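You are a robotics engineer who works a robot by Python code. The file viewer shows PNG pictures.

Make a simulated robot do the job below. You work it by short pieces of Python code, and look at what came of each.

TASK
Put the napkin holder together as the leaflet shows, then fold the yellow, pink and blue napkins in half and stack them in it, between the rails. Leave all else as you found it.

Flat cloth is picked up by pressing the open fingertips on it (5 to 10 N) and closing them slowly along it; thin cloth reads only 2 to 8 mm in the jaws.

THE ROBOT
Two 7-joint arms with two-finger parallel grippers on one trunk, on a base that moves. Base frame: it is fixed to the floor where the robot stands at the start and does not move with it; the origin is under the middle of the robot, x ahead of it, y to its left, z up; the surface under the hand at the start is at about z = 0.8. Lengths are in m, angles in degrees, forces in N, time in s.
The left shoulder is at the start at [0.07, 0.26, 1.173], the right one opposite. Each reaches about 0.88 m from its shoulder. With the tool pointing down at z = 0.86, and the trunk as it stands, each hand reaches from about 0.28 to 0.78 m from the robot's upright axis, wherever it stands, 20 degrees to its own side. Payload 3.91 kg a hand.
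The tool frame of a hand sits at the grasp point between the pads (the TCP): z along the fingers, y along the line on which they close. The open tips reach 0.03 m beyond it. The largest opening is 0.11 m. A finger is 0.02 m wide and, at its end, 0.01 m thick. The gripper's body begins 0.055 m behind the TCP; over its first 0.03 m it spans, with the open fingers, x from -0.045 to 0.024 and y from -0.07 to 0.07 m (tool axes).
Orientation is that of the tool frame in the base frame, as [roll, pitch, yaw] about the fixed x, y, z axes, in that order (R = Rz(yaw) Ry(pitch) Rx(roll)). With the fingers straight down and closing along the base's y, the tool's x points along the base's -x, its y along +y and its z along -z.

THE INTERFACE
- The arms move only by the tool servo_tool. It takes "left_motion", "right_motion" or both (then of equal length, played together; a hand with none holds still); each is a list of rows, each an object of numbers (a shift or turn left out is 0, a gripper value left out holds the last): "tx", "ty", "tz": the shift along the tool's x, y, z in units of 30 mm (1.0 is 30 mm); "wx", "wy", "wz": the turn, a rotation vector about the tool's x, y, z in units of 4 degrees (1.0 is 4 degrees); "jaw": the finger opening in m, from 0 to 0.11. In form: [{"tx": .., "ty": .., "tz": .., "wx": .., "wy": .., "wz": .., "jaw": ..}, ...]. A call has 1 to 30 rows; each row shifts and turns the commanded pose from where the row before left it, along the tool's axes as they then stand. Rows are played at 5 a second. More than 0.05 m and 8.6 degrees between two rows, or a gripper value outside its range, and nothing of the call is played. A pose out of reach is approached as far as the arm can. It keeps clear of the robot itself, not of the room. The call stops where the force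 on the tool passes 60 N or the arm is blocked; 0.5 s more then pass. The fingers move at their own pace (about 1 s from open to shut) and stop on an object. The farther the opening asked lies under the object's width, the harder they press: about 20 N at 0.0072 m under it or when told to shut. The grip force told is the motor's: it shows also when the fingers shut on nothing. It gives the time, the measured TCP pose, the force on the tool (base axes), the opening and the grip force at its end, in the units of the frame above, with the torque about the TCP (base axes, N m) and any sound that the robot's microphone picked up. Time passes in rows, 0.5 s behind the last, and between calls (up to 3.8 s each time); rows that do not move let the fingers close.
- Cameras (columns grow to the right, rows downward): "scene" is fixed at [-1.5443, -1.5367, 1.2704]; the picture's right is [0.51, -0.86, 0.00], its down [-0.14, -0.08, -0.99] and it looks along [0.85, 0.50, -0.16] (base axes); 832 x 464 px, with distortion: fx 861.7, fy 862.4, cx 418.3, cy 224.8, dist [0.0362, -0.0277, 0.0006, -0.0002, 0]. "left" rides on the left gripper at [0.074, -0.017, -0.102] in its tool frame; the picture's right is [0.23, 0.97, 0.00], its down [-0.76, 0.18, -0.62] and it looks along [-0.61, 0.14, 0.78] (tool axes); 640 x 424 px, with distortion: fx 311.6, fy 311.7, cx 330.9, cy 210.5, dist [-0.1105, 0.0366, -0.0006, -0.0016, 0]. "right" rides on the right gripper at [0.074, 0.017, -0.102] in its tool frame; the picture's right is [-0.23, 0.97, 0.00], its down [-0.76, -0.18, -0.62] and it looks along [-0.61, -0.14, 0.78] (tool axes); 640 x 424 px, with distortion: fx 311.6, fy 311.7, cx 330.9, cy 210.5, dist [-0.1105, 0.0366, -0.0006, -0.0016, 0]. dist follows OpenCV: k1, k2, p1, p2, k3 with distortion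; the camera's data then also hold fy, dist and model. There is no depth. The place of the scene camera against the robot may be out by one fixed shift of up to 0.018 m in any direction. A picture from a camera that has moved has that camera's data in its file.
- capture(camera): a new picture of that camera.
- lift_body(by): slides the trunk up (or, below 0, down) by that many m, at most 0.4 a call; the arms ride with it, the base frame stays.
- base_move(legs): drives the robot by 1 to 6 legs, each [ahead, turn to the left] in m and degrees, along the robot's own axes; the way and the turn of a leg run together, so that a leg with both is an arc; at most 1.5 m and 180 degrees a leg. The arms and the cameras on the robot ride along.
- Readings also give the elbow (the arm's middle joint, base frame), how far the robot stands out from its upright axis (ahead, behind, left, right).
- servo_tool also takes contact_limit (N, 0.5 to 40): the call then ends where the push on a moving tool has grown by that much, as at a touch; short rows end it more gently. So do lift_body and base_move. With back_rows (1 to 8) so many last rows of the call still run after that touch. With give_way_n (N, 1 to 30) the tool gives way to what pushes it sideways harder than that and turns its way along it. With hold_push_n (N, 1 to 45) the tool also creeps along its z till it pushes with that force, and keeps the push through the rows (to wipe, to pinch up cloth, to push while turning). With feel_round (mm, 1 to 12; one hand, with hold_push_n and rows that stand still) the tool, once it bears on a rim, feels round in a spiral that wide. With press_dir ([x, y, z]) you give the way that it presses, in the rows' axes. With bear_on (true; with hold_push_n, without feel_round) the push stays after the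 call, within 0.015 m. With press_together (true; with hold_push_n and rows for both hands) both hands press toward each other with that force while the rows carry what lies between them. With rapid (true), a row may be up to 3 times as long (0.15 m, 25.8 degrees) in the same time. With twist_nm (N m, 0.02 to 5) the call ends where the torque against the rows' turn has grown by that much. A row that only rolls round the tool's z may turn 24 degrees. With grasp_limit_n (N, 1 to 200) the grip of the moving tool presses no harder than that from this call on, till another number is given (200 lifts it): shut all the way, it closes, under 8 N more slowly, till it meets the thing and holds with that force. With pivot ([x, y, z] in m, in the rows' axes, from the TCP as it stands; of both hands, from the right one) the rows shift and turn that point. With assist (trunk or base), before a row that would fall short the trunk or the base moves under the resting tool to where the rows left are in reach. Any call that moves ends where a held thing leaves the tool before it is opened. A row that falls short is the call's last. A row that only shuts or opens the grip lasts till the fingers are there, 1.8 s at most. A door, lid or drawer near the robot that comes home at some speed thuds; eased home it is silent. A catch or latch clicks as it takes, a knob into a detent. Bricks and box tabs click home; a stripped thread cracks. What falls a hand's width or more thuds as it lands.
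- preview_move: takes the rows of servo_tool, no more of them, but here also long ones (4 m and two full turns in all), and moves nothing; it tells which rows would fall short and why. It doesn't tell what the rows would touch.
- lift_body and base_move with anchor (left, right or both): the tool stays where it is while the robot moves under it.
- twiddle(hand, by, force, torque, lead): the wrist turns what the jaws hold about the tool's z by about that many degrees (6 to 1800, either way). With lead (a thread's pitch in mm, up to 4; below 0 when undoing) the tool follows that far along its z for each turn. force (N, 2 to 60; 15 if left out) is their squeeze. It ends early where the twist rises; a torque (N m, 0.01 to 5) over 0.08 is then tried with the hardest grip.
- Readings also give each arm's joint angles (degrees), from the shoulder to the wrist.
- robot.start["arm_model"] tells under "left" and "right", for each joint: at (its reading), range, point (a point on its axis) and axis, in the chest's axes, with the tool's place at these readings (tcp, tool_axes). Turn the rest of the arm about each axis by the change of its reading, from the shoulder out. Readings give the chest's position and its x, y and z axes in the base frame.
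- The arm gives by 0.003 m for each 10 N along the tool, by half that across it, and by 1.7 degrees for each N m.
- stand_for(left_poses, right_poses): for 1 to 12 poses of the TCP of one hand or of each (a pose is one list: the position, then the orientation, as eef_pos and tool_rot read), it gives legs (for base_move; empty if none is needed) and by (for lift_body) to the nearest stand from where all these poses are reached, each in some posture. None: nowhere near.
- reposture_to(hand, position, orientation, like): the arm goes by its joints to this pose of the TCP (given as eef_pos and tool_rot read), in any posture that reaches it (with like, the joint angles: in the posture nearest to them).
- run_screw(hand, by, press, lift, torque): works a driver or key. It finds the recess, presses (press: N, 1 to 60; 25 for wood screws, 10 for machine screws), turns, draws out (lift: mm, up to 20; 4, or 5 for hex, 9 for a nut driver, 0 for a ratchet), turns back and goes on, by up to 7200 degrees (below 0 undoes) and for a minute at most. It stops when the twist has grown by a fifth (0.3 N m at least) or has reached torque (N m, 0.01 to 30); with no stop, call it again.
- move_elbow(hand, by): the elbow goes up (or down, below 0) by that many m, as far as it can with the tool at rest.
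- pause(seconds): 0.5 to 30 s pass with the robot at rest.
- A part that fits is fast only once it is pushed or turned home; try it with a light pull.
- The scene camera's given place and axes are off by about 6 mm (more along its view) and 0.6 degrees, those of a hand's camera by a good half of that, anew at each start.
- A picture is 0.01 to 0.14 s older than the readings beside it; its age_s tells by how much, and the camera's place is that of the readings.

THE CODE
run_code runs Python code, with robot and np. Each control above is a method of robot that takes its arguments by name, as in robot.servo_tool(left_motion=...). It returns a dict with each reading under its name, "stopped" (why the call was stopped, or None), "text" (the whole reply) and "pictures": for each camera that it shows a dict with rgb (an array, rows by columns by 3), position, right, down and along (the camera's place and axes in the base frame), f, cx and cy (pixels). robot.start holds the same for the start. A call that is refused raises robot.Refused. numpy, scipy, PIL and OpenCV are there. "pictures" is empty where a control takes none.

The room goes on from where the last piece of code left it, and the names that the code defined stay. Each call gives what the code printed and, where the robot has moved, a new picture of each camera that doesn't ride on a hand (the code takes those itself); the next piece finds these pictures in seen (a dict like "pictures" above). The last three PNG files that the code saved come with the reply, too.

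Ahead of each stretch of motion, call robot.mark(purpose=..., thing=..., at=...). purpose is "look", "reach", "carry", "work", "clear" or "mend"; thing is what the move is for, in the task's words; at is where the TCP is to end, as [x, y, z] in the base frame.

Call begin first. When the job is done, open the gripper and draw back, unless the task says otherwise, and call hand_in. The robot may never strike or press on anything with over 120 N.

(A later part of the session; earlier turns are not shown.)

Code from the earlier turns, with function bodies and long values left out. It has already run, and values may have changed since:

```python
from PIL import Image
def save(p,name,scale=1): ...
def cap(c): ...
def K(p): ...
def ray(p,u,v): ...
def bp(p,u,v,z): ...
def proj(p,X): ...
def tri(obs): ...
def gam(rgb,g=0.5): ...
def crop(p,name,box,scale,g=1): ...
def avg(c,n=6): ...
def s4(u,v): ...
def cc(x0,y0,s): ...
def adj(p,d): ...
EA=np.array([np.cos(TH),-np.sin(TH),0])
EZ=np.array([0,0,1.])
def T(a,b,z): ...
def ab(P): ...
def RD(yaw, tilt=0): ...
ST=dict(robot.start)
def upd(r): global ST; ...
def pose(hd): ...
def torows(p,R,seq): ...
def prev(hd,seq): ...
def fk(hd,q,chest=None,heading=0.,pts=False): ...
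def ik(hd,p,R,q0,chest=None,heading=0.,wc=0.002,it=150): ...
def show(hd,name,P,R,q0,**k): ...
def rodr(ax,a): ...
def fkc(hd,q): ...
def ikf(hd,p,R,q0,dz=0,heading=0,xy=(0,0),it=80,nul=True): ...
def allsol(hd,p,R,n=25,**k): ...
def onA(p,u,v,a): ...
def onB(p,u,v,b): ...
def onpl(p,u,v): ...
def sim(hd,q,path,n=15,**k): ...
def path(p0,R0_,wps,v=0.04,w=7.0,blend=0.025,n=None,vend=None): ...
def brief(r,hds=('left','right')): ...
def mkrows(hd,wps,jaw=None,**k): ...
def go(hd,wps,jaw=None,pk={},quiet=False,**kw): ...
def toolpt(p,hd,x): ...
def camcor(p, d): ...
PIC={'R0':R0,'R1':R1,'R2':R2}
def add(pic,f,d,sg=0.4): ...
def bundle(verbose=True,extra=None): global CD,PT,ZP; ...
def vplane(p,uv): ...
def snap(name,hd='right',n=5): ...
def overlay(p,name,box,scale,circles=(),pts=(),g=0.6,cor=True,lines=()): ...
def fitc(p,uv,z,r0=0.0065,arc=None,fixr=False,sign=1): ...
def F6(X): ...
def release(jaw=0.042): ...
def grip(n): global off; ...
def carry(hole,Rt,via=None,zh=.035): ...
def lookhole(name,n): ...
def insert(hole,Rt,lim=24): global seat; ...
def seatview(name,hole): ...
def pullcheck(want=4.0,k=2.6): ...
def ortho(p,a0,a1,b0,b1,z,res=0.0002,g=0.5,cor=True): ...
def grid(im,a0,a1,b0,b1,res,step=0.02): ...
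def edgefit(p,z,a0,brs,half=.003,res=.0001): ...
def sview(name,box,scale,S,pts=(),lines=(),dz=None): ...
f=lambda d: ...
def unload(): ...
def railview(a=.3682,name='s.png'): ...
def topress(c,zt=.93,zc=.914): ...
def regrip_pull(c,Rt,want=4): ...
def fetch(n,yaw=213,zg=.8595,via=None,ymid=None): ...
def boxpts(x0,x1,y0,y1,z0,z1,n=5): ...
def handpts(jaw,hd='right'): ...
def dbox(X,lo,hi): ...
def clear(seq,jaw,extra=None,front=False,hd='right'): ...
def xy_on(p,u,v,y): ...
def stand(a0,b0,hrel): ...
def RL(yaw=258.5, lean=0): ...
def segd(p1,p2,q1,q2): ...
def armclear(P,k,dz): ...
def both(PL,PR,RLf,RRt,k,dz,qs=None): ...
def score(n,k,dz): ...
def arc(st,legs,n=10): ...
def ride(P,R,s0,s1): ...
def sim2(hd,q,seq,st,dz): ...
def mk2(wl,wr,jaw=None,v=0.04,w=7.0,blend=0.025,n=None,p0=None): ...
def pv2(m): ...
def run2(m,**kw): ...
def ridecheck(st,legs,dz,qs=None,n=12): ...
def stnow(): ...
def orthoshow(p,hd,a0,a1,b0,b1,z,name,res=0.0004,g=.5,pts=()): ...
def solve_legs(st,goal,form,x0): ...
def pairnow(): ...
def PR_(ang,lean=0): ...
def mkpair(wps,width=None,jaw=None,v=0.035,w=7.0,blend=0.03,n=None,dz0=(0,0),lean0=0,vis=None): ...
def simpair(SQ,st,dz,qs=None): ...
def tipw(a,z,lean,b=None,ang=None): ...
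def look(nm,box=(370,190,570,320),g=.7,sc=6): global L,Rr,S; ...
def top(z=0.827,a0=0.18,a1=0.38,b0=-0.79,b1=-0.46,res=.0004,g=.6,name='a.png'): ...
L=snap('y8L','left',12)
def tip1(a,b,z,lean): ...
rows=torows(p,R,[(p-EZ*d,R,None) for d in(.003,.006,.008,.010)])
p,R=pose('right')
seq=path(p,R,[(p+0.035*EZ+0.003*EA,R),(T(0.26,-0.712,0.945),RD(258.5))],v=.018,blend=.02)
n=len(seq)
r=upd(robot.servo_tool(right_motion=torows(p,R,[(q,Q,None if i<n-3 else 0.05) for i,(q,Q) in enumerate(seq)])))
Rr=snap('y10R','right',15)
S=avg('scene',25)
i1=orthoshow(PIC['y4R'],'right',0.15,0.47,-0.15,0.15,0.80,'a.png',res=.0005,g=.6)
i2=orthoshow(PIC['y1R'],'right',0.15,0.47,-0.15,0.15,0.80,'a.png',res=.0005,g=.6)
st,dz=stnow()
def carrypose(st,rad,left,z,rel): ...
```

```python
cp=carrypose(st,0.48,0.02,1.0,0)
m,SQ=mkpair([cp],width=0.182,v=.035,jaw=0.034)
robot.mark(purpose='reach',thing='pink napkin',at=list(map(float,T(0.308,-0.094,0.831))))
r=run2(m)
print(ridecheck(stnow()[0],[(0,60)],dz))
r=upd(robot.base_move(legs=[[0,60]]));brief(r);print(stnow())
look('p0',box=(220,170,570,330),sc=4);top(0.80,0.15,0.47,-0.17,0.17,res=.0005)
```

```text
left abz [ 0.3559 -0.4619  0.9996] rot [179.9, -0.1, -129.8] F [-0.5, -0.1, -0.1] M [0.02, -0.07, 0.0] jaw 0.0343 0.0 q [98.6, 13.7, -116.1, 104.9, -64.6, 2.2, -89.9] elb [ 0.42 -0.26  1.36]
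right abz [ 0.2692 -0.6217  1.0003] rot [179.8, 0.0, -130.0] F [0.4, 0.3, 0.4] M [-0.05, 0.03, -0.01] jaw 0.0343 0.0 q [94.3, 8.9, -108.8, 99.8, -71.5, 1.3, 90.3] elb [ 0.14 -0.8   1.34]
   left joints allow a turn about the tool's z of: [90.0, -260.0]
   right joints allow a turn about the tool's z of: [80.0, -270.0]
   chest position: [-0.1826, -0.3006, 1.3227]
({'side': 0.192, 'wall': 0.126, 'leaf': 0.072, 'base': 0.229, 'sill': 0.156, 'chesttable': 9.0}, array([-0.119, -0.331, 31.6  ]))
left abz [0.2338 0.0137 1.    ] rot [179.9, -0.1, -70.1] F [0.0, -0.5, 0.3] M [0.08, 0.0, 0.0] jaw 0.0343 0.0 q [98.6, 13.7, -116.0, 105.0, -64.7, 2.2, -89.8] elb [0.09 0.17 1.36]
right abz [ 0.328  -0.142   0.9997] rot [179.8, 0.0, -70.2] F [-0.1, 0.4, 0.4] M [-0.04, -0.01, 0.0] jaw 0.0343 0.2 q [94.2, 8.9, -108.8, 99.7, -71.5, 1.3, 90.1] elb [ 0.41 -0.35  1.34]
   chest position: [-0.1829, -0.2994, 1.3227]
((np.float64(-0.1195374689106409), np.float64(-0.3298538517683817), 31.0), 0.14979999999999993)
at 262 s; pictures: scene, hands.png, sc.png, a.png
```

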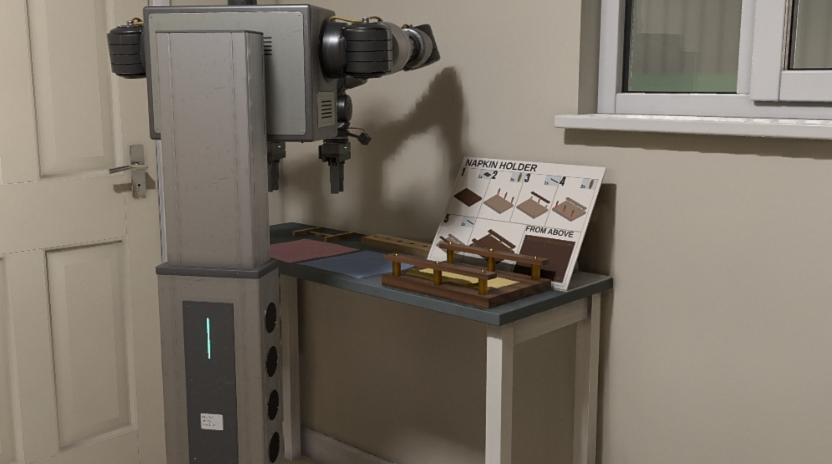

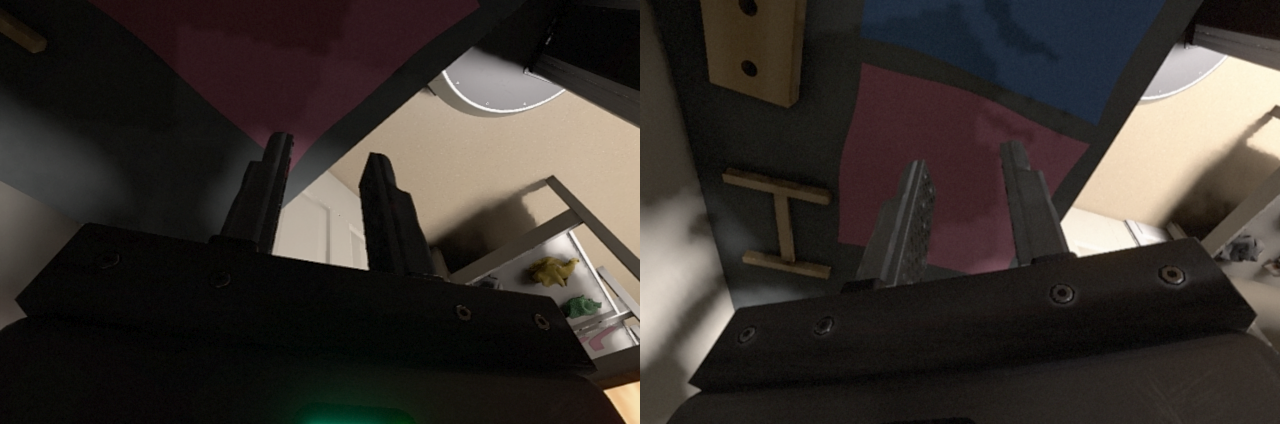

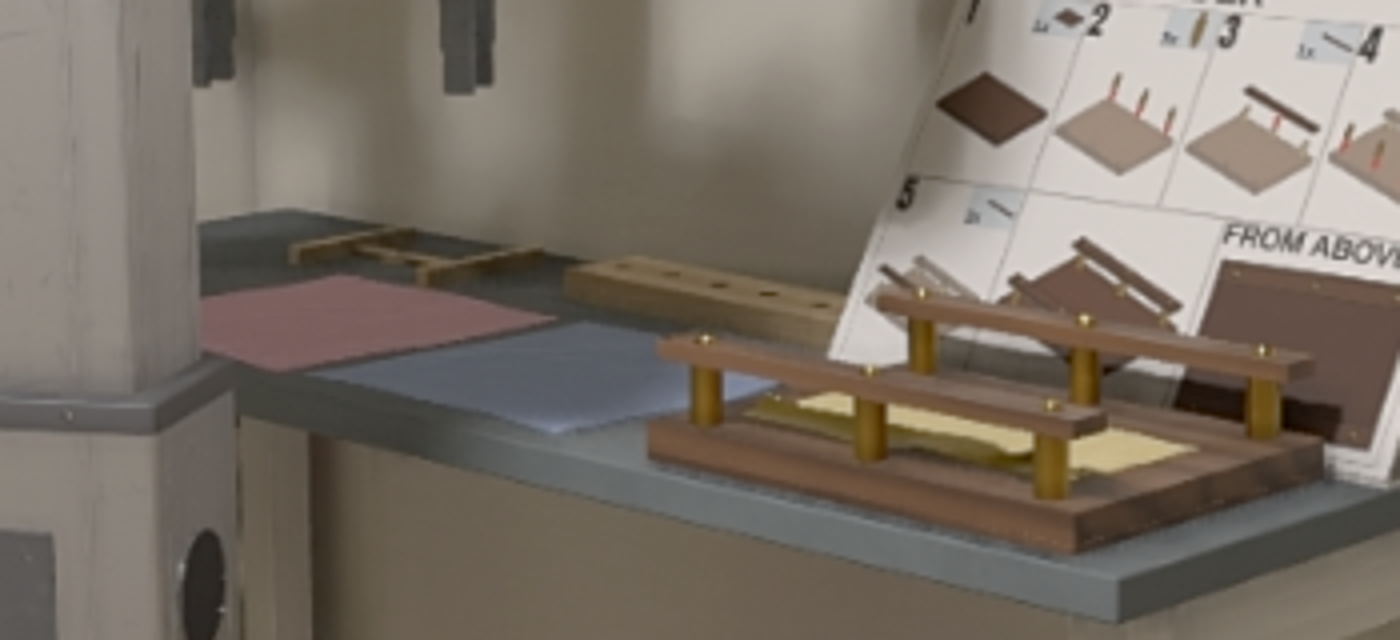

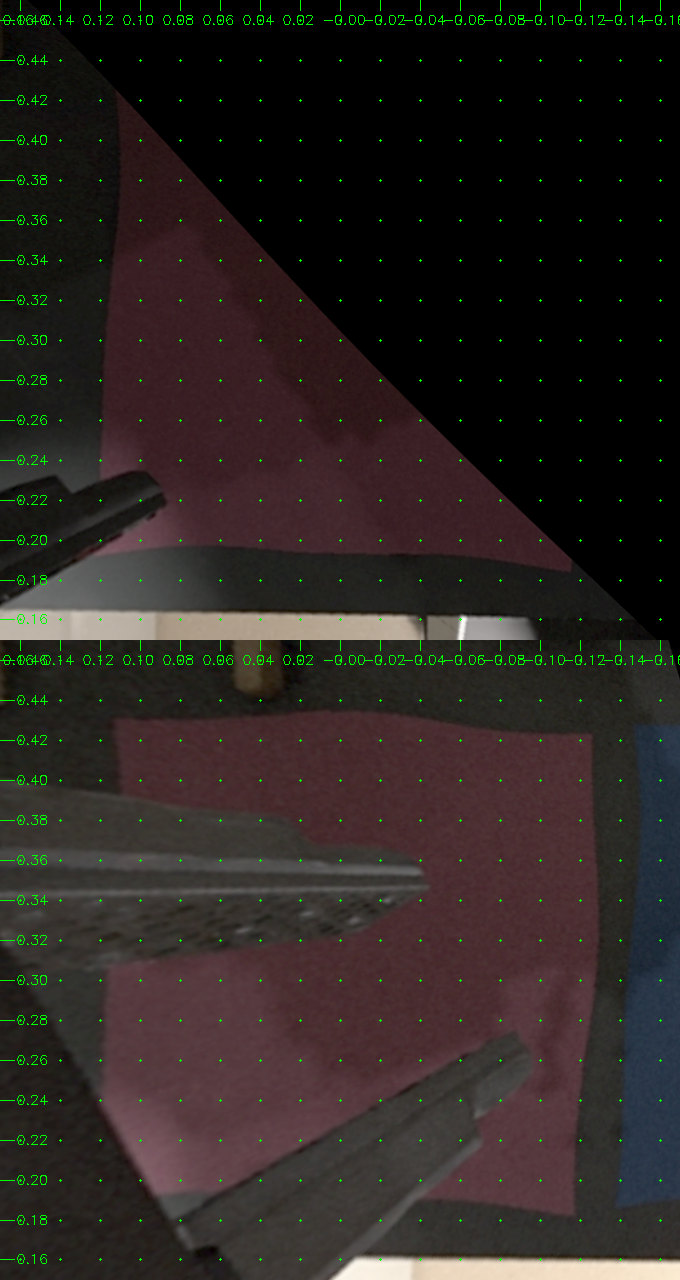

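```python
st,dz=stnow()
cP=(0.311,-0.006);aP=-2.5
m,SQ=mkpair([(T(*cP,0.885),aP),(T(*cP,0.836),aP)],width=0.184,v=.026,blend=.03,jaw=0.034)
print(len(m['left_motion']),pv2(m));qs=simpair(SQ,st,dz)
r=run2(m)
look('p1',box=(220,170,570,330),sc=4);top(0.80,0.15,0.47,-0.17,0.17,res=.0005)
```

```text
9 every row is in reach
  left [  82.    3. -133.   60.  -48.   12. -148.] err 0.0 mg 14 chest 0.1 elbow max a,b [0.128 0.174] end [0.13 0.12 1.25]
  right [  75.   -2. -114.   73.  -63.   -8.  110.] err 0.0 mg 13 chest 0.083 elbow max a,b [ 0.413 -0.297] end [ 0.36 -0.3   1.21]
left abz [0.3154 0.0855 0.8365] rot [-179.8, 0.1, -104.2] F [-0.2, -0.6, 0.6] M [0.08, -0.03, -0.01] jaw 0.0343 0.1 q [81.6, 2.5, -133.1, 59.9, -47.3, 12.2, -148.2] elb [0.13 0.11 1.25]
right abz [ 0.3075 -0.0984  0.8361] rot [-179.9, 0.0, -104.0] F [-0.1, 0.1, 0.5] M [-0.01, -0.02, 0.0] jaw 0.0343 0.1 q [75.0, -2.0, -115.5, 73.0, -62.0, -7.5, 110.1] elb [ 0.36 -0.3   1.22]
   left joints allow a turn about the tool's z of: [30.0, -360.0]
   right joints allow a turn about the tool's z of: [70.0, -300.0]
   chest position: [-0.1828, -0.2999, 1.3256]
at 264 s; pictures: scene, hands.png, sc.png, a.png
```

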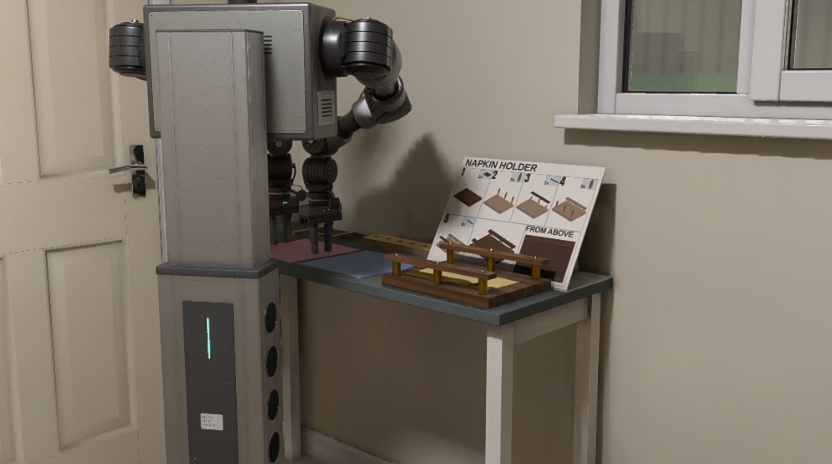

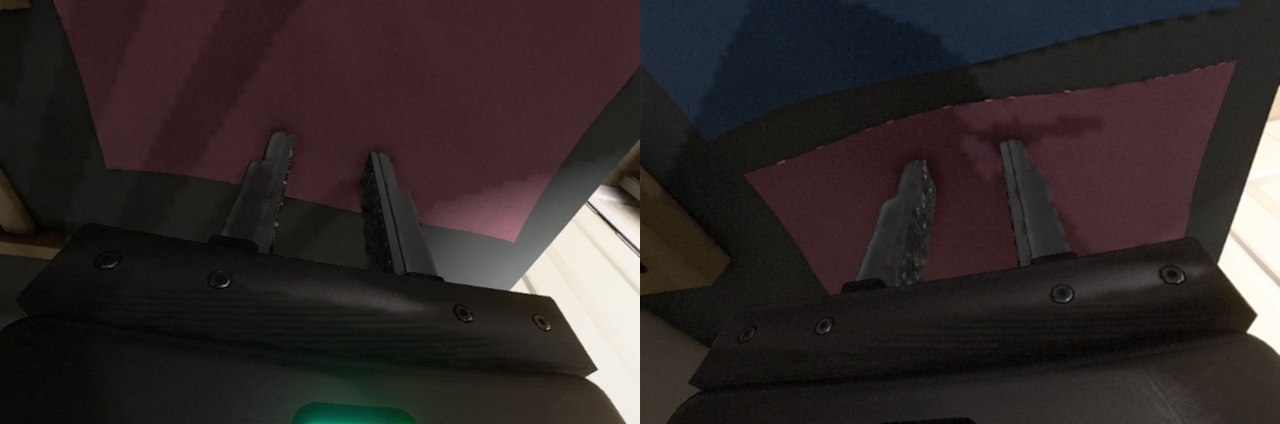

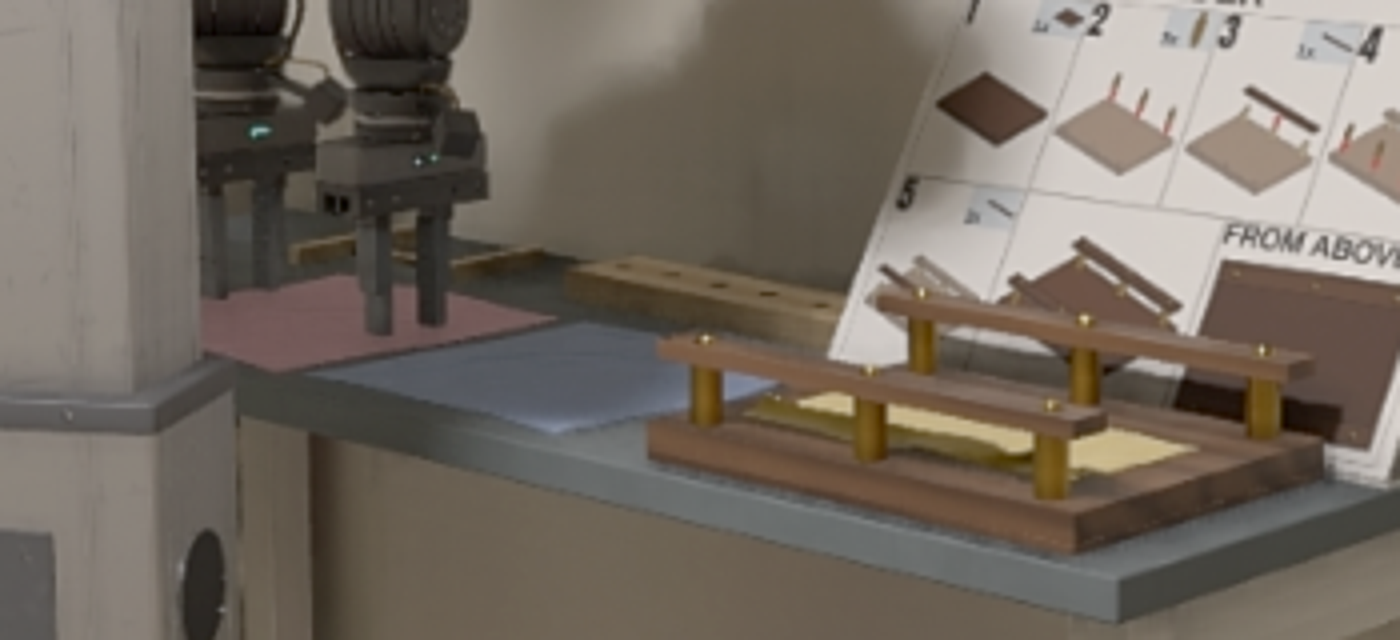

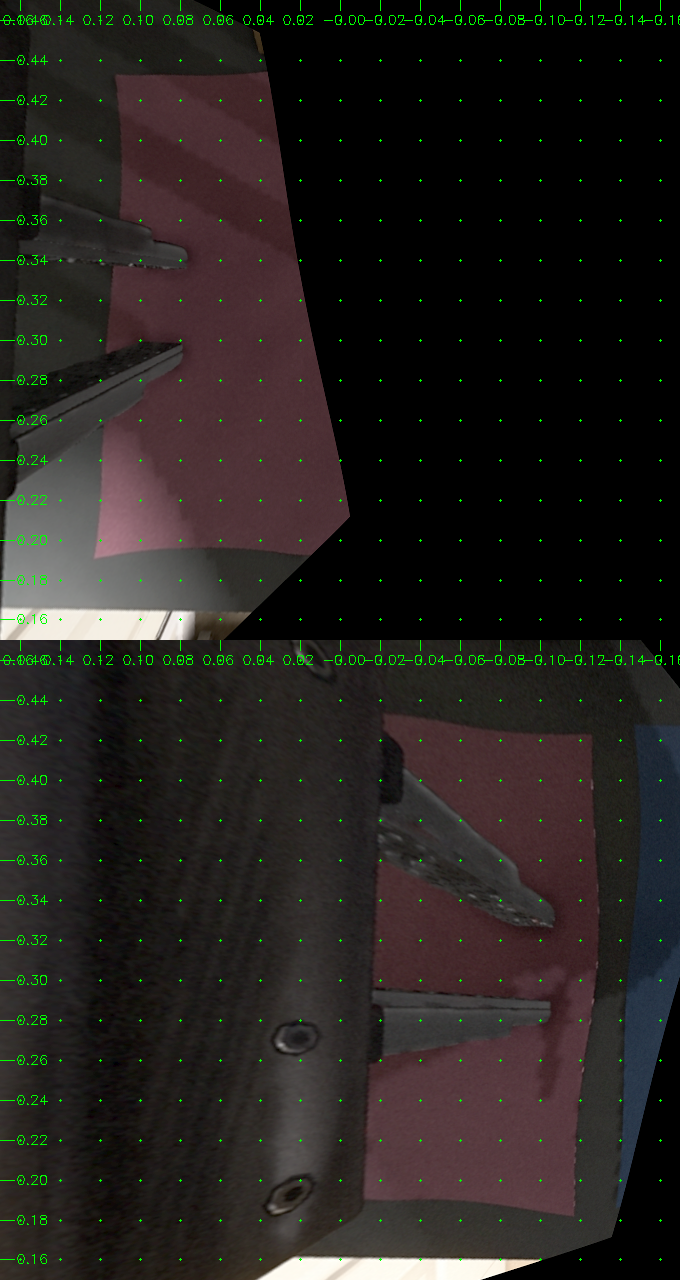

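```python
robot.mark(purpose='work',thing='pink napkin',at=list(map(float,T(0.3075,-0.098,0.831))))
rows=[dict(jaw=0.034)]*6+[dict(jaw=float(j)) for j in (0.030,0.025,0.02,0.015,0.008,0.0)]+[dict(jaw=0.0)]*2
r=upd(robot.servo_tool(left_motion=rows,right_motion=rows,hold_push_n=7));brief(r)
look('p2',box=(220,170,570,330),sc=4,g=.5)
Image.fromarray(np.hstack([np.array(Image.fromarray(gam(p_['rgb'][20:220,230:430],.45)).resize((700,700),Image.BICUBIC)) for p_ in(L,Rr)])).save('a.png')
```

```text
left abz [0.3148 0.0854 0.8311] rot [-179.8, 0.3, -103.9] F [0.1, -0.6, 7.3] M [0.08, 0.01, 0.0] jaw 0.002 13.2 q [80.8, 2.1, -133.4, 58.5, -47.0, 12.4, -148.3] elb [0.13 0.11 1.24]
right abz [ 0.3064 -0.0984  0.8309] rot [-180.0, 0.2, -104.0] F [-0.6, 1.3, 6.3] M [-0.03, 0.0, -0.01] jaw 0.0 11.6 q [74.3, -2.2, -115.6, 72.0, -61.5, -7.6, 109.3] elb [ 0.36 -0.3   1.21]
   left joints allow a turn about the tool's z of: [30.0, -360.0]
   right joints allow a turn about the tool's z of: [80.0, -300.0]
   chest position: [-0.1841, -0.3005, 1.3256]
at 268 s; pictures: scene, hands.png, sc.png, a.png
```

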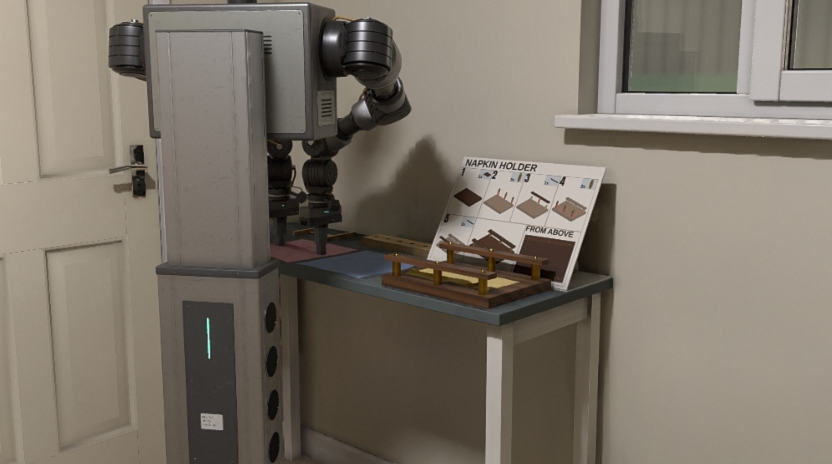

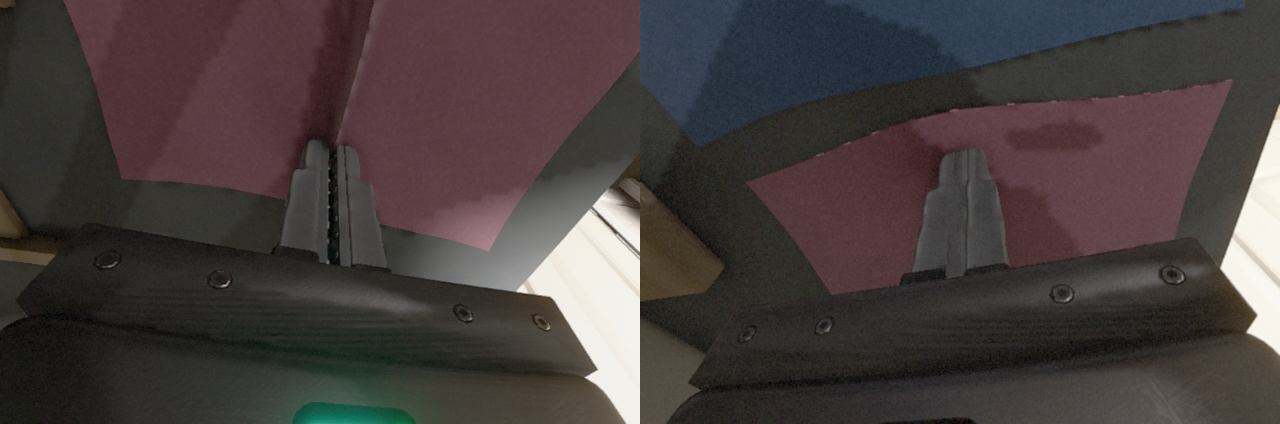

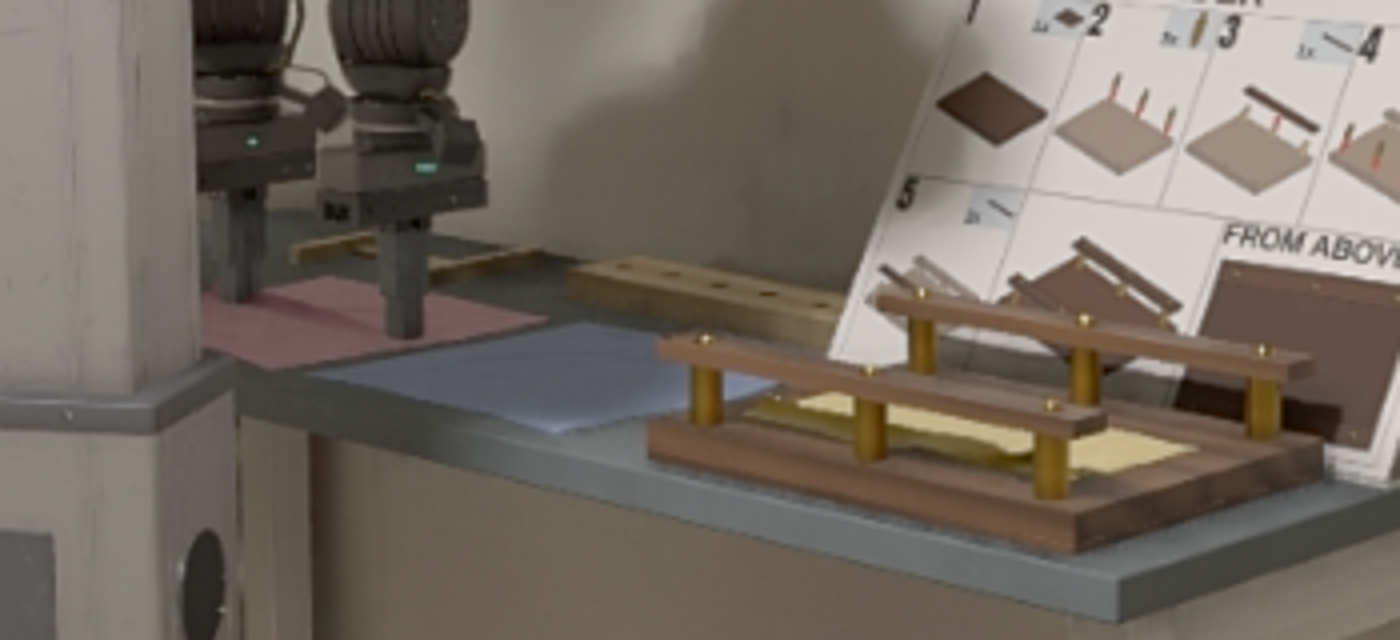

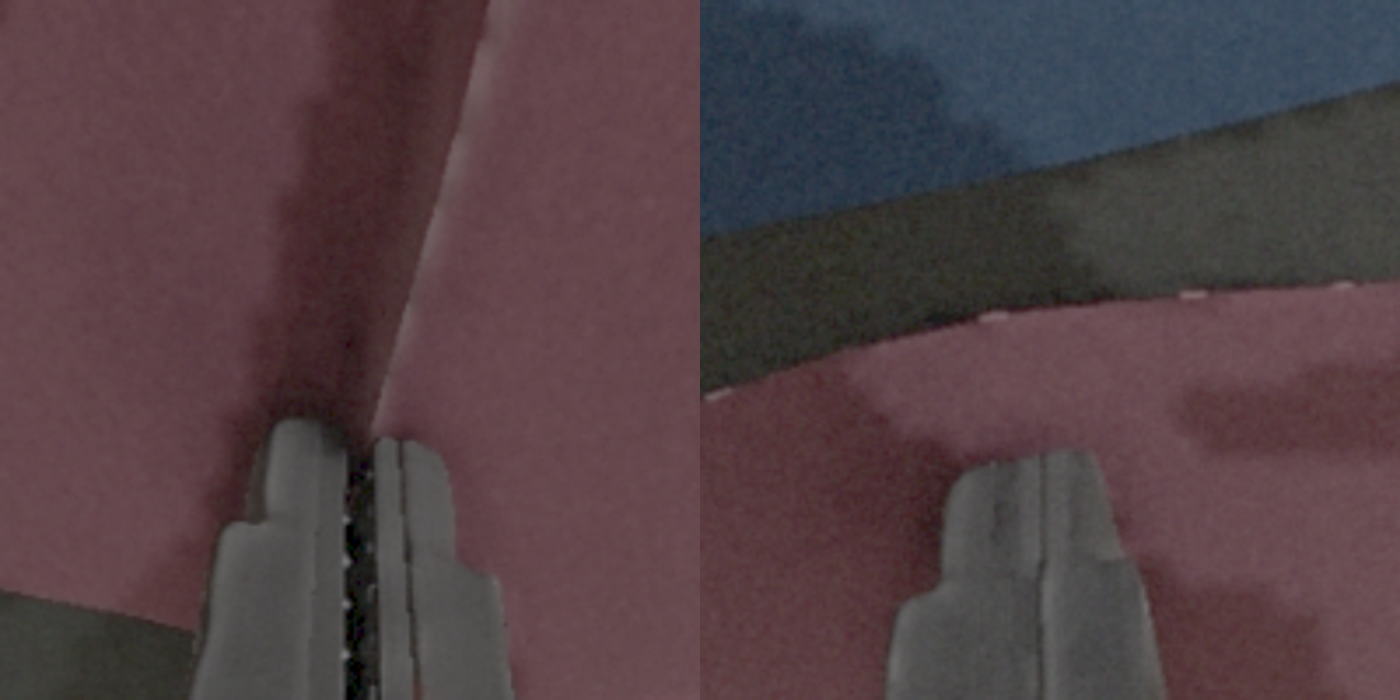

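```python
i1=orthoshow(L,'left',0.16,0.46,-0.03,0.14,0.80,'a.png',pts=[ab(pose('left')[0])[:2]])
i2=orthoshow(Rr,'right',0.16,0.46,-0.17,0.0,0.80,'a.png',pts=[ab(pose('right')[0])[:2]])
Image.fromarray(np.hstack([i1,i2])).save('a.png')
```

```text
at 268 s; pictures: a.png
```

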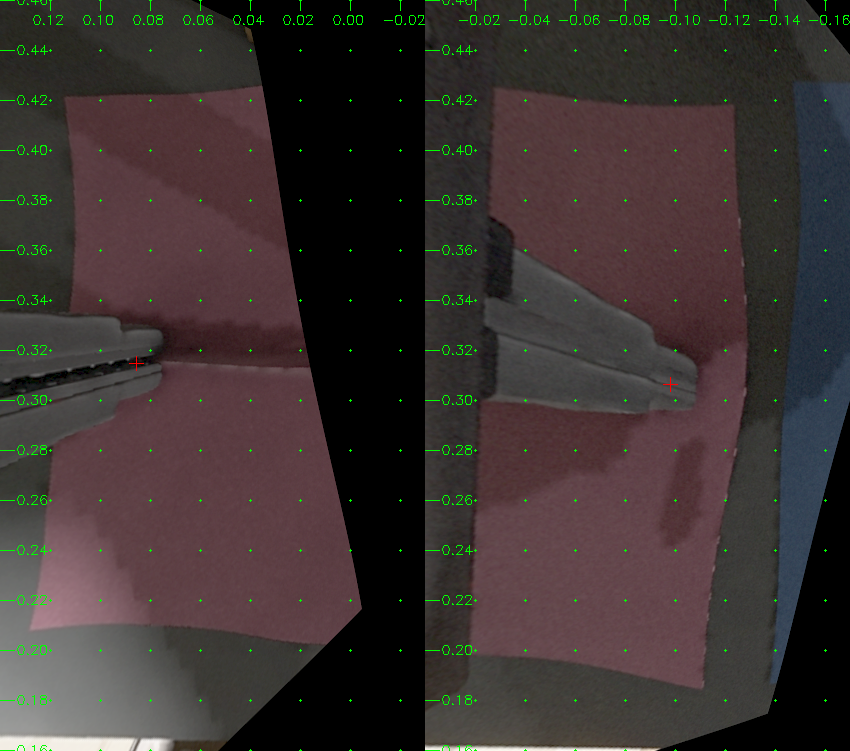

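```python
robot.mark(purpose='mend',thing='pink napkin',at=list(map(float,T(0.305,-0.098,0.831))))
p,R=pose('right');p0=p-0.002*EZ
q=T(0.305,-0.098,0.838)
rows=torows(p0,R,[(q,R,None),(q,R,0.048)]);rows[1]=dict(jaw=0.048)
r=upd(robot.servo_tool(right_motion=rows));brief(r,('right',))
rows=[dict(jaw=0.048)]*7+[dict(jaw=float(j)) for j in (0.044,0.04,0.035,0.03,0.025,0.02,0.015,0.008,0.0)]+[dict(jaw=0.0)]*2
r=upd(robot.servo_tool(right_motion=rows,hold_push_n=8));brief(r)
look('p3',box=(220,170,570,330),sc=4,g=.5)
i1=orthoshow(L,'left',0.16,0.46,-0.03,0.14,0.80,'a.png',pts=[ab(pose('left')[0])[:2]])
i2=orthoshow(Rr,'right',0.16,0.46,-0.17,0.0,0.80,'a.png',pts=[ab(pose('right')[0])[:2]])
Image.fromarray(np.hstack([i1,i2])).save('a.png')
```

```text
right abz [ 0.3058 -0.0978  0.8365] rot [-179.9, 0.2, -104.0] F [0.0, 0.5, 0.2] M [-0.04, -0.01, 0.0] jaw 0.0476 0.1 q [74.8, -2.0, -115.0, 73.0, -62.2, -7.8, 110.0] elb [ 0.36 -0.3   1.21]
   right joints allow a turn about the tool's z of: [80.0, -300.0]
   chest position: [-0.1836, -0.3004, 1.3256]
left abz [0.3148 0.0854 0.8311] rot [-179.8, 0.3, -103.9] F [0.2, -0.2, 6.5] M [0.06, -0.03, 0.0] jaw 0.002 13.2 q [80.8, 2.1, -133.4, 58.6, -47.0, 12.4, -148.3] elb [0.13 0.11 1.24]
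right abz [ 0.3055 -0.0972  0.8309] rot [180.0, 0.3, -103.8] F [-0.9, 0.9, 9.8] M [-0.06, 0.03, -0.02] jaw 0.0088 18.2 q [74.0, -2.2, -115.1, 71.8, -61.8, -7.9, 108.9] elb [ 0.36 -0.3   1.21]
   right joints allow a turn about the tool's z of: [80.0, -300.0]
   chest position: [-0.1841, -0.3005, 1.3256]
at 274 s; pictures: scene, hands.png, sc.png, a.png
```

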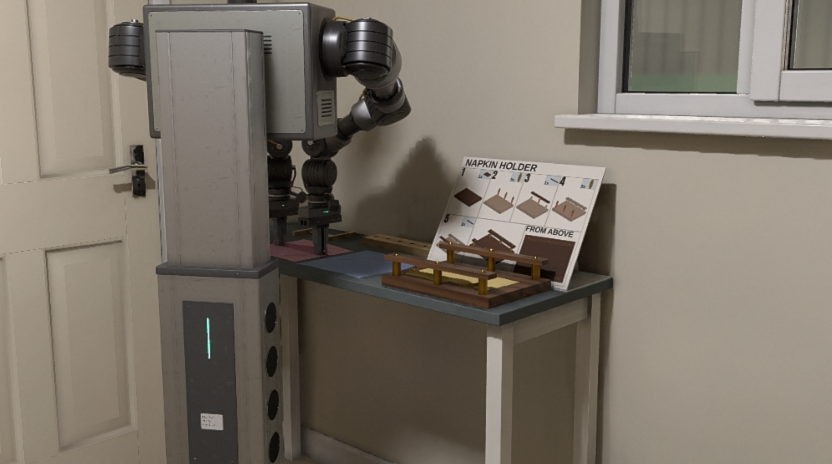

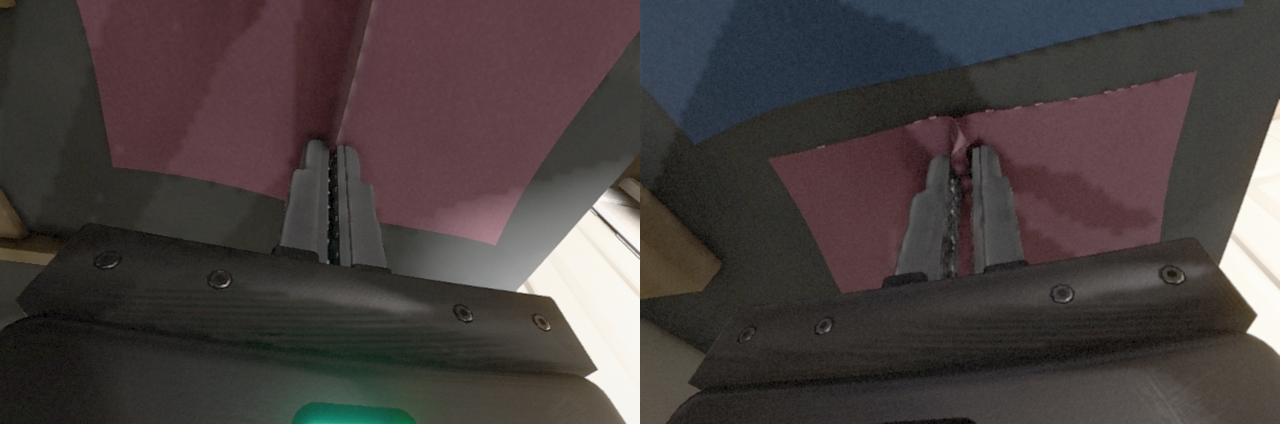

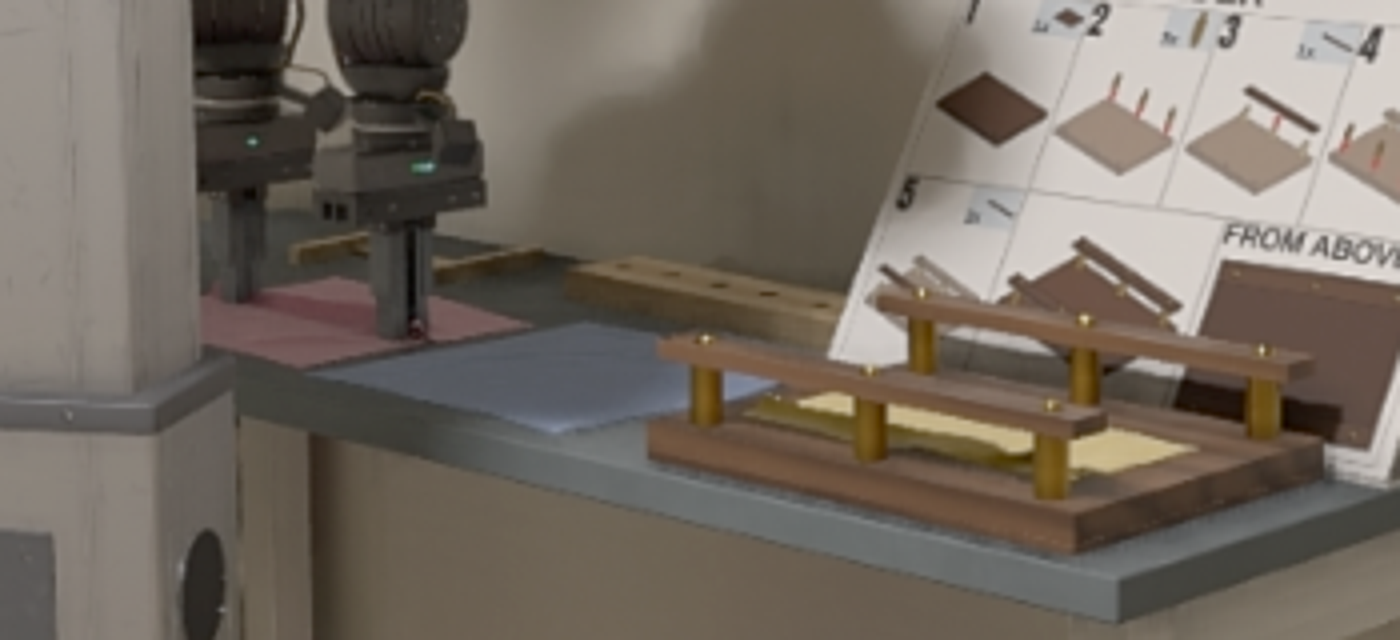

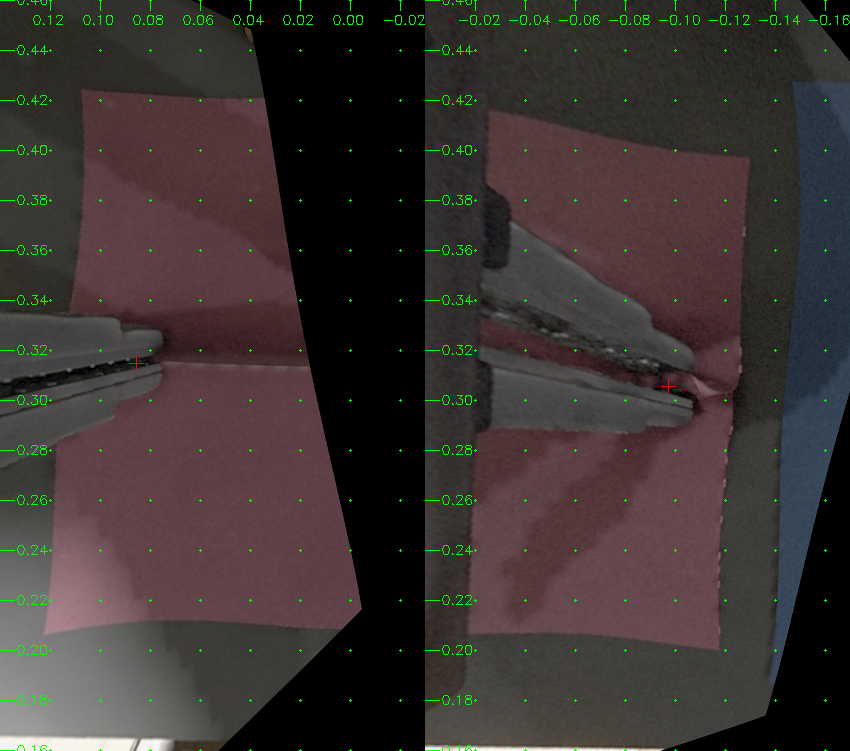

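```python
Rr=snap('p3R','right',20);crop(Rr,'a.png',(255,95,385,225),8,g=.45)
S=avg('scene',25);crop(S,'sc.png',(290,232,360,265),18,g=.6)
```

```text
at 274 s; pictures: a.png, sc.png
```

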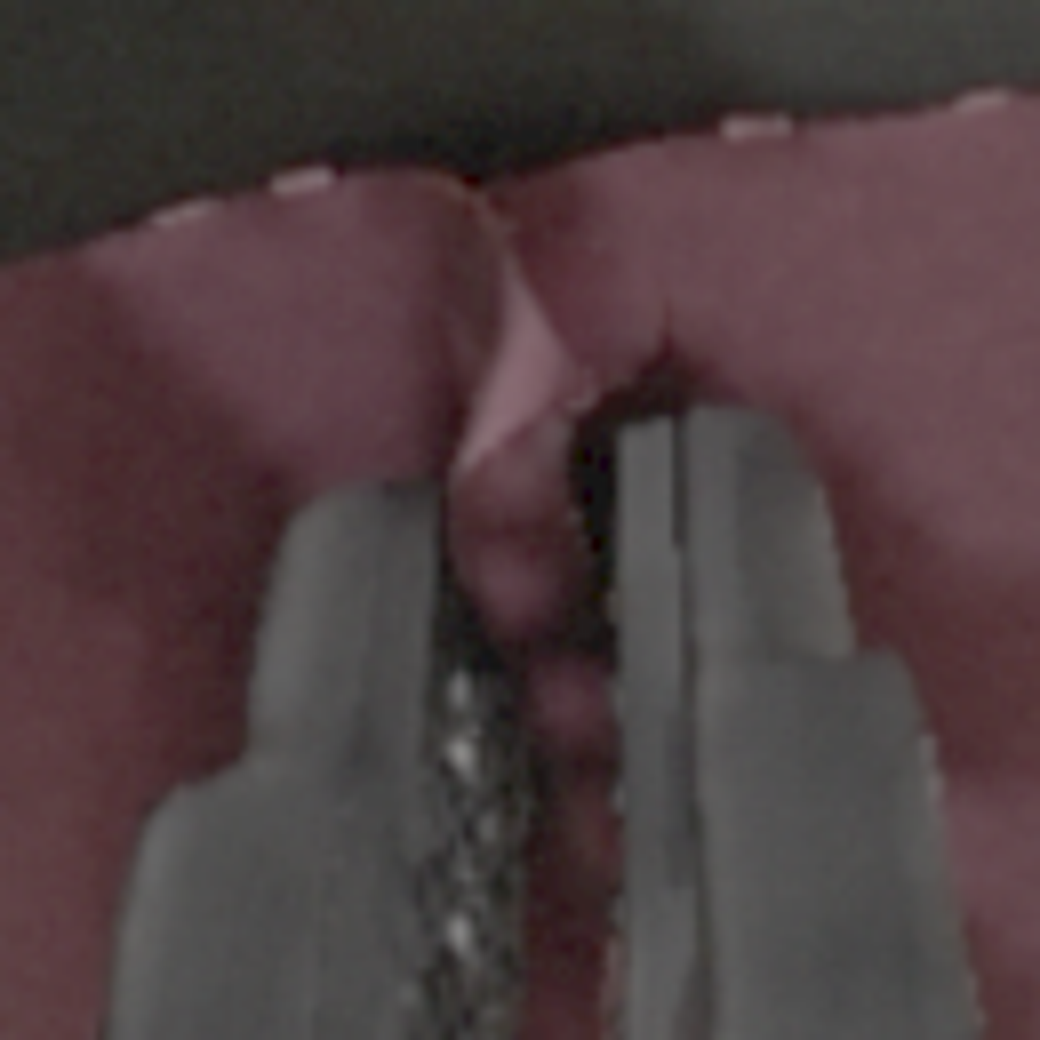

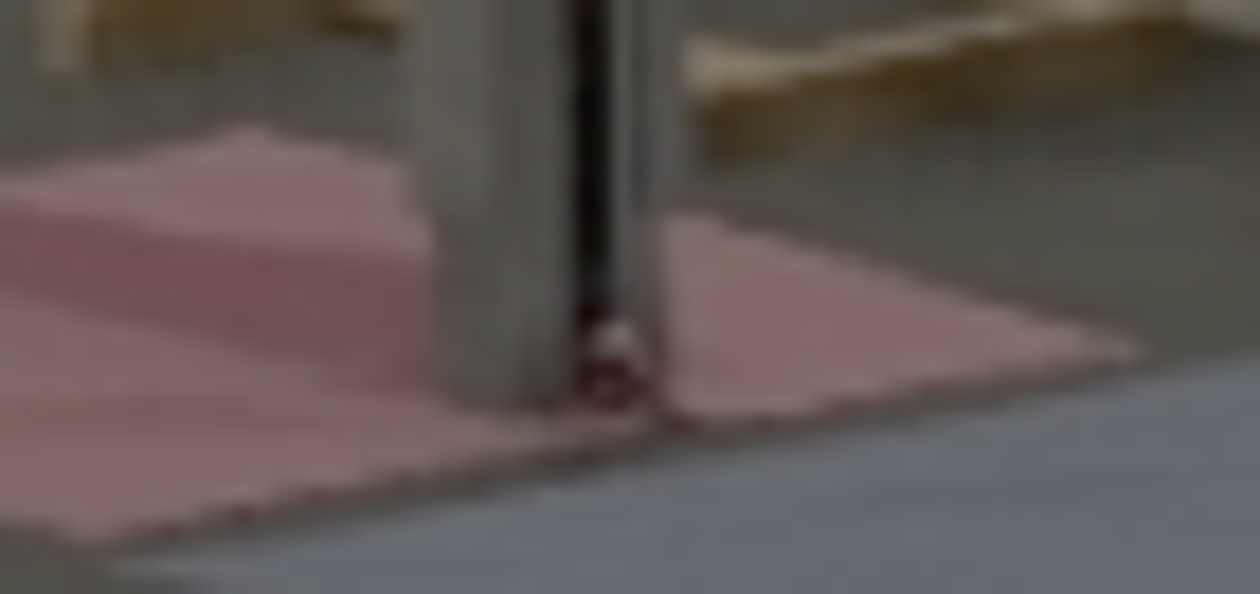

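```python
st,dz=stnow();c,ang,wd=pairnow()
d0=(-ST['left_wrist_force'][2]/3.3e3,-ST['right_wrist_force'][2]/3.3e3)
cp=carrypose(st,0.485,0.0,1.04,0)
m,SQ=mkpair([(c+0.10*EZ,ang),cp],dz0=d0,v=.024,blend=.05)
print(len(m['left_motion']),pv2(m));qs=simpair(SQ,st,dz);print(ridecheck(st,[(0,-60)],dz,qs))
robot.mark(purpose='work',thing='pink napkin',at=list(map(float,SQ['right'][-1][0])))
r=run2(m);print(pairnow())
look('p4',box=(220,130,470,300),sc=5,g=.55)
```

```text
12 every row is in reach
  left [ 102.   11. -113.  104.  -68.    6.  -89.] err 0.0 mg 14 chest 0.099 elbow max a,b [0.127 0.162] end [0.1  0.16 1.39]
  right [  98.   13. -107.  103.  -74.    4.   90.] err 0.0 mg 10 chest 0.082 elbow max a,b [ 0.421 -0.297] end [ 0.42 -0.37  1.37]
({'side': 0.209, 'wall': 0.128, 'leaf': 0.094, 'base': 0.23, 'sill': 0.149, 'chesttable': 9.0}, array([ -0.12 ,  -0.331, -29.   ]))
left abz [ 0.2492 -0.0014  1.0396] rot [179.8, -0.1, -70.8] F [0.0, -0.7, 0.7] M [0.07, -0.01, -0.03] jaw 0.002 13.1 q [101.6, 11.5, -112.7, 103.8, -67.6, 6.5, -89.1] elb [0.1  0.16 1.39]
right abz [ 0.342  -0.1584  1.0399] rot [179.9, -0.3, -70.7] F [-0.2, 0.2, 0.2] M [-0.01, -0.03, -0.01] jaw 0.0082 16.6 q [100.0, 11.8, -110.0, 103.6, -70.6, 5.4, 91.2] elb [ 0.42 -0.37  1.38]
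   left joints allow a turn about the tool's z of: [90.0, -260.0]
   right joints allow a turn about the tool's z of: [80.0, -270.0]
   chest position: [-0.1826, -0.2996, 1.3272]
(array([ 0.27375, -0.13725,  1.03975]), np.float64(30.610622148720424), np.float64(0.18234985604600842))
at 278 s; pictures: scene, hands.png, sc.png
```

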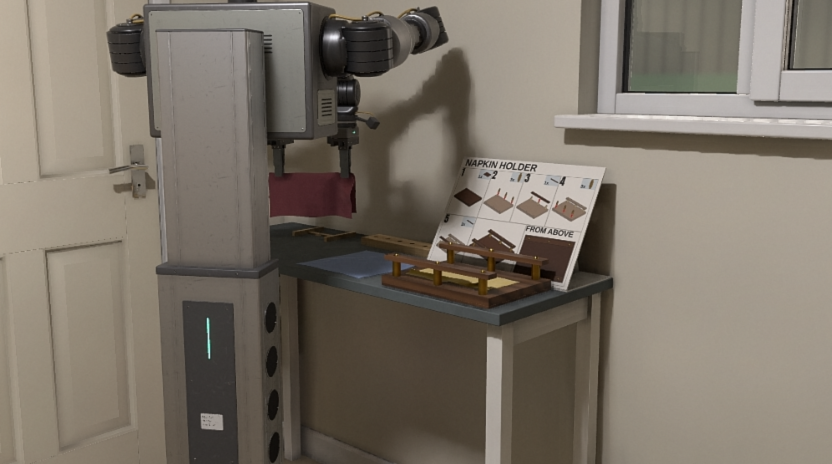

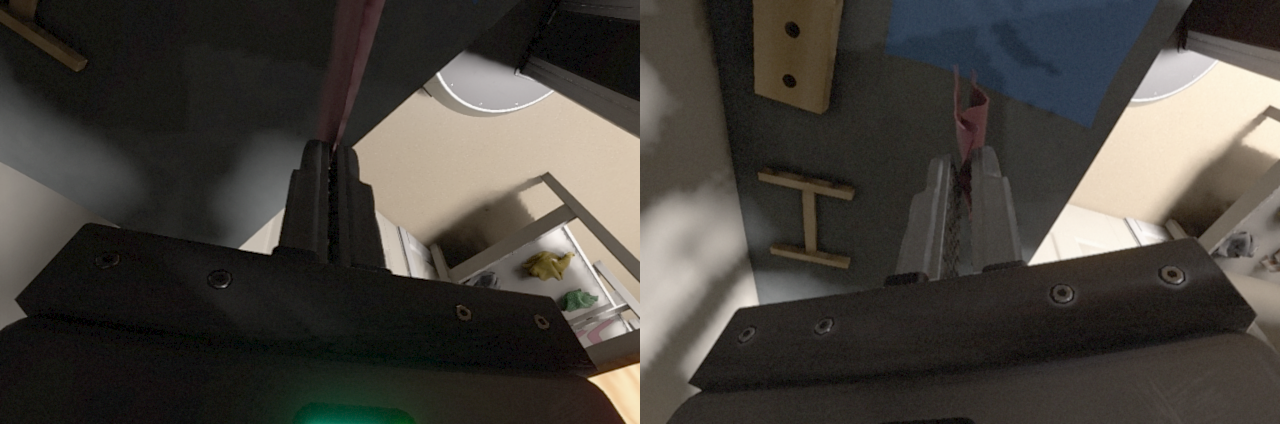

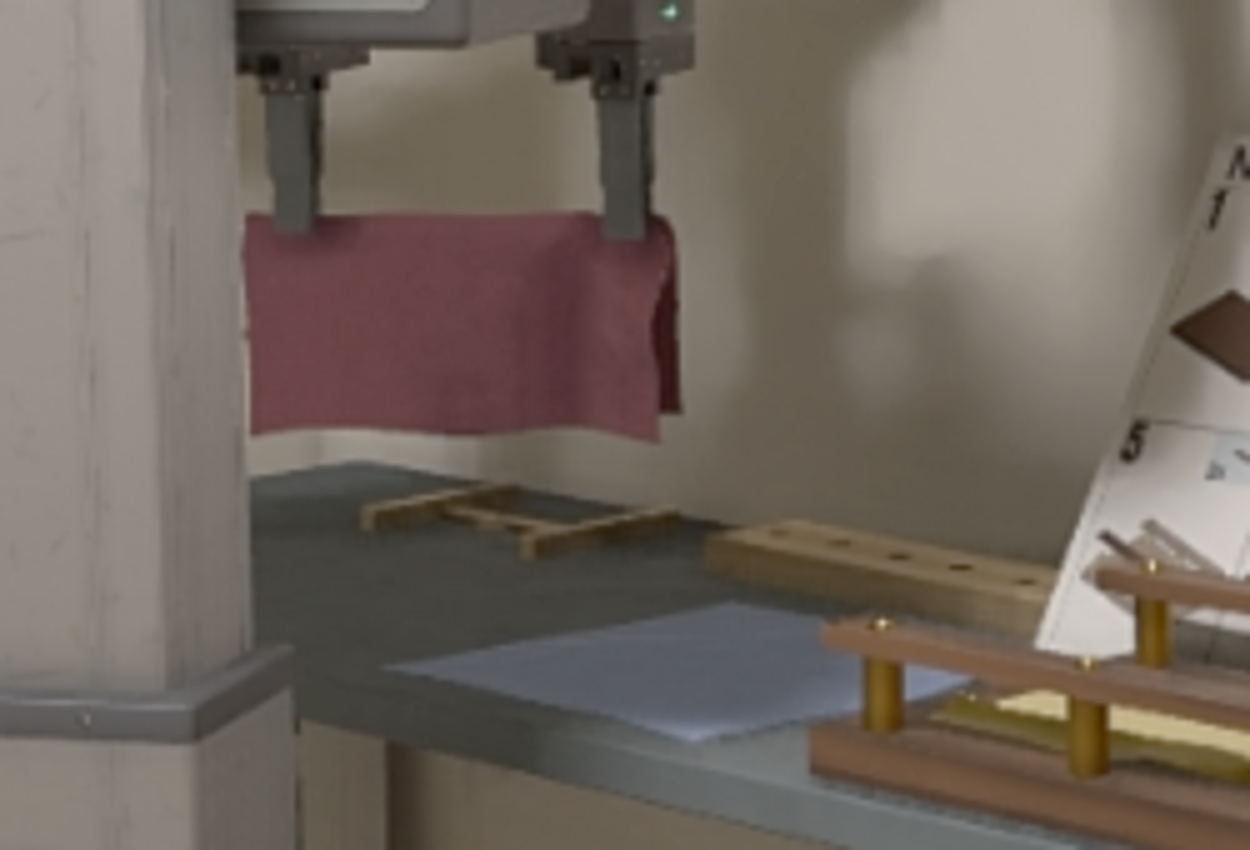

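```python
robot.mark(purpose='carry',thing='pink napkin',at=list(map(float,T(0.232,-0.714,0.868))))
r=upd(robot.base_move(legs=[[0,-60]]));brief(r);print(stnow(),pairnow())
look('p5',box=(360,150,610,330),sc=5)
top(0.875,0.14,0.42,-0.80,-0.44,res=.0005)
```

```text
left abz [ 0.3526 -0.4777  1.0394] rot [179.8, -0.2, -130.0] F [-0.6, -0.4, 0.5] M [0.03, -0.07, 0.0] jaw 0.002 12.5 q [101.5, 11.6, -112.7, 103.7, -67.6, 6.5, -89.3] elb [ 0.41 -0.27  1.39]
right abz [ 0.2657 -0.6379  1.0398] rot [179.9, -0.2, -129.9] F [0.1, 0.5, 0.2] M [-0.04, -0.02, -0.01] jaw 0.0078 16.7 q [99.9, 11.8, -109.9, 103.5, -70.6, 5.4, 91.1] elb [ 0.13 -0.81  1.38]
   chest position: [-0.182, -0.2994, 1.3272]
((np.float64(-0.11865553667648215), np.float64(-0.32967442062740626), -28.299999999999997), 0.15429999999999988) (array([ 0.19175, -0.60825,  1.0396 ]), np.float64(-28.4705721785905), np.float64(0.1822873007096216))
at 281 s; pictures: scene, hands.png, sc.png, a.png
```

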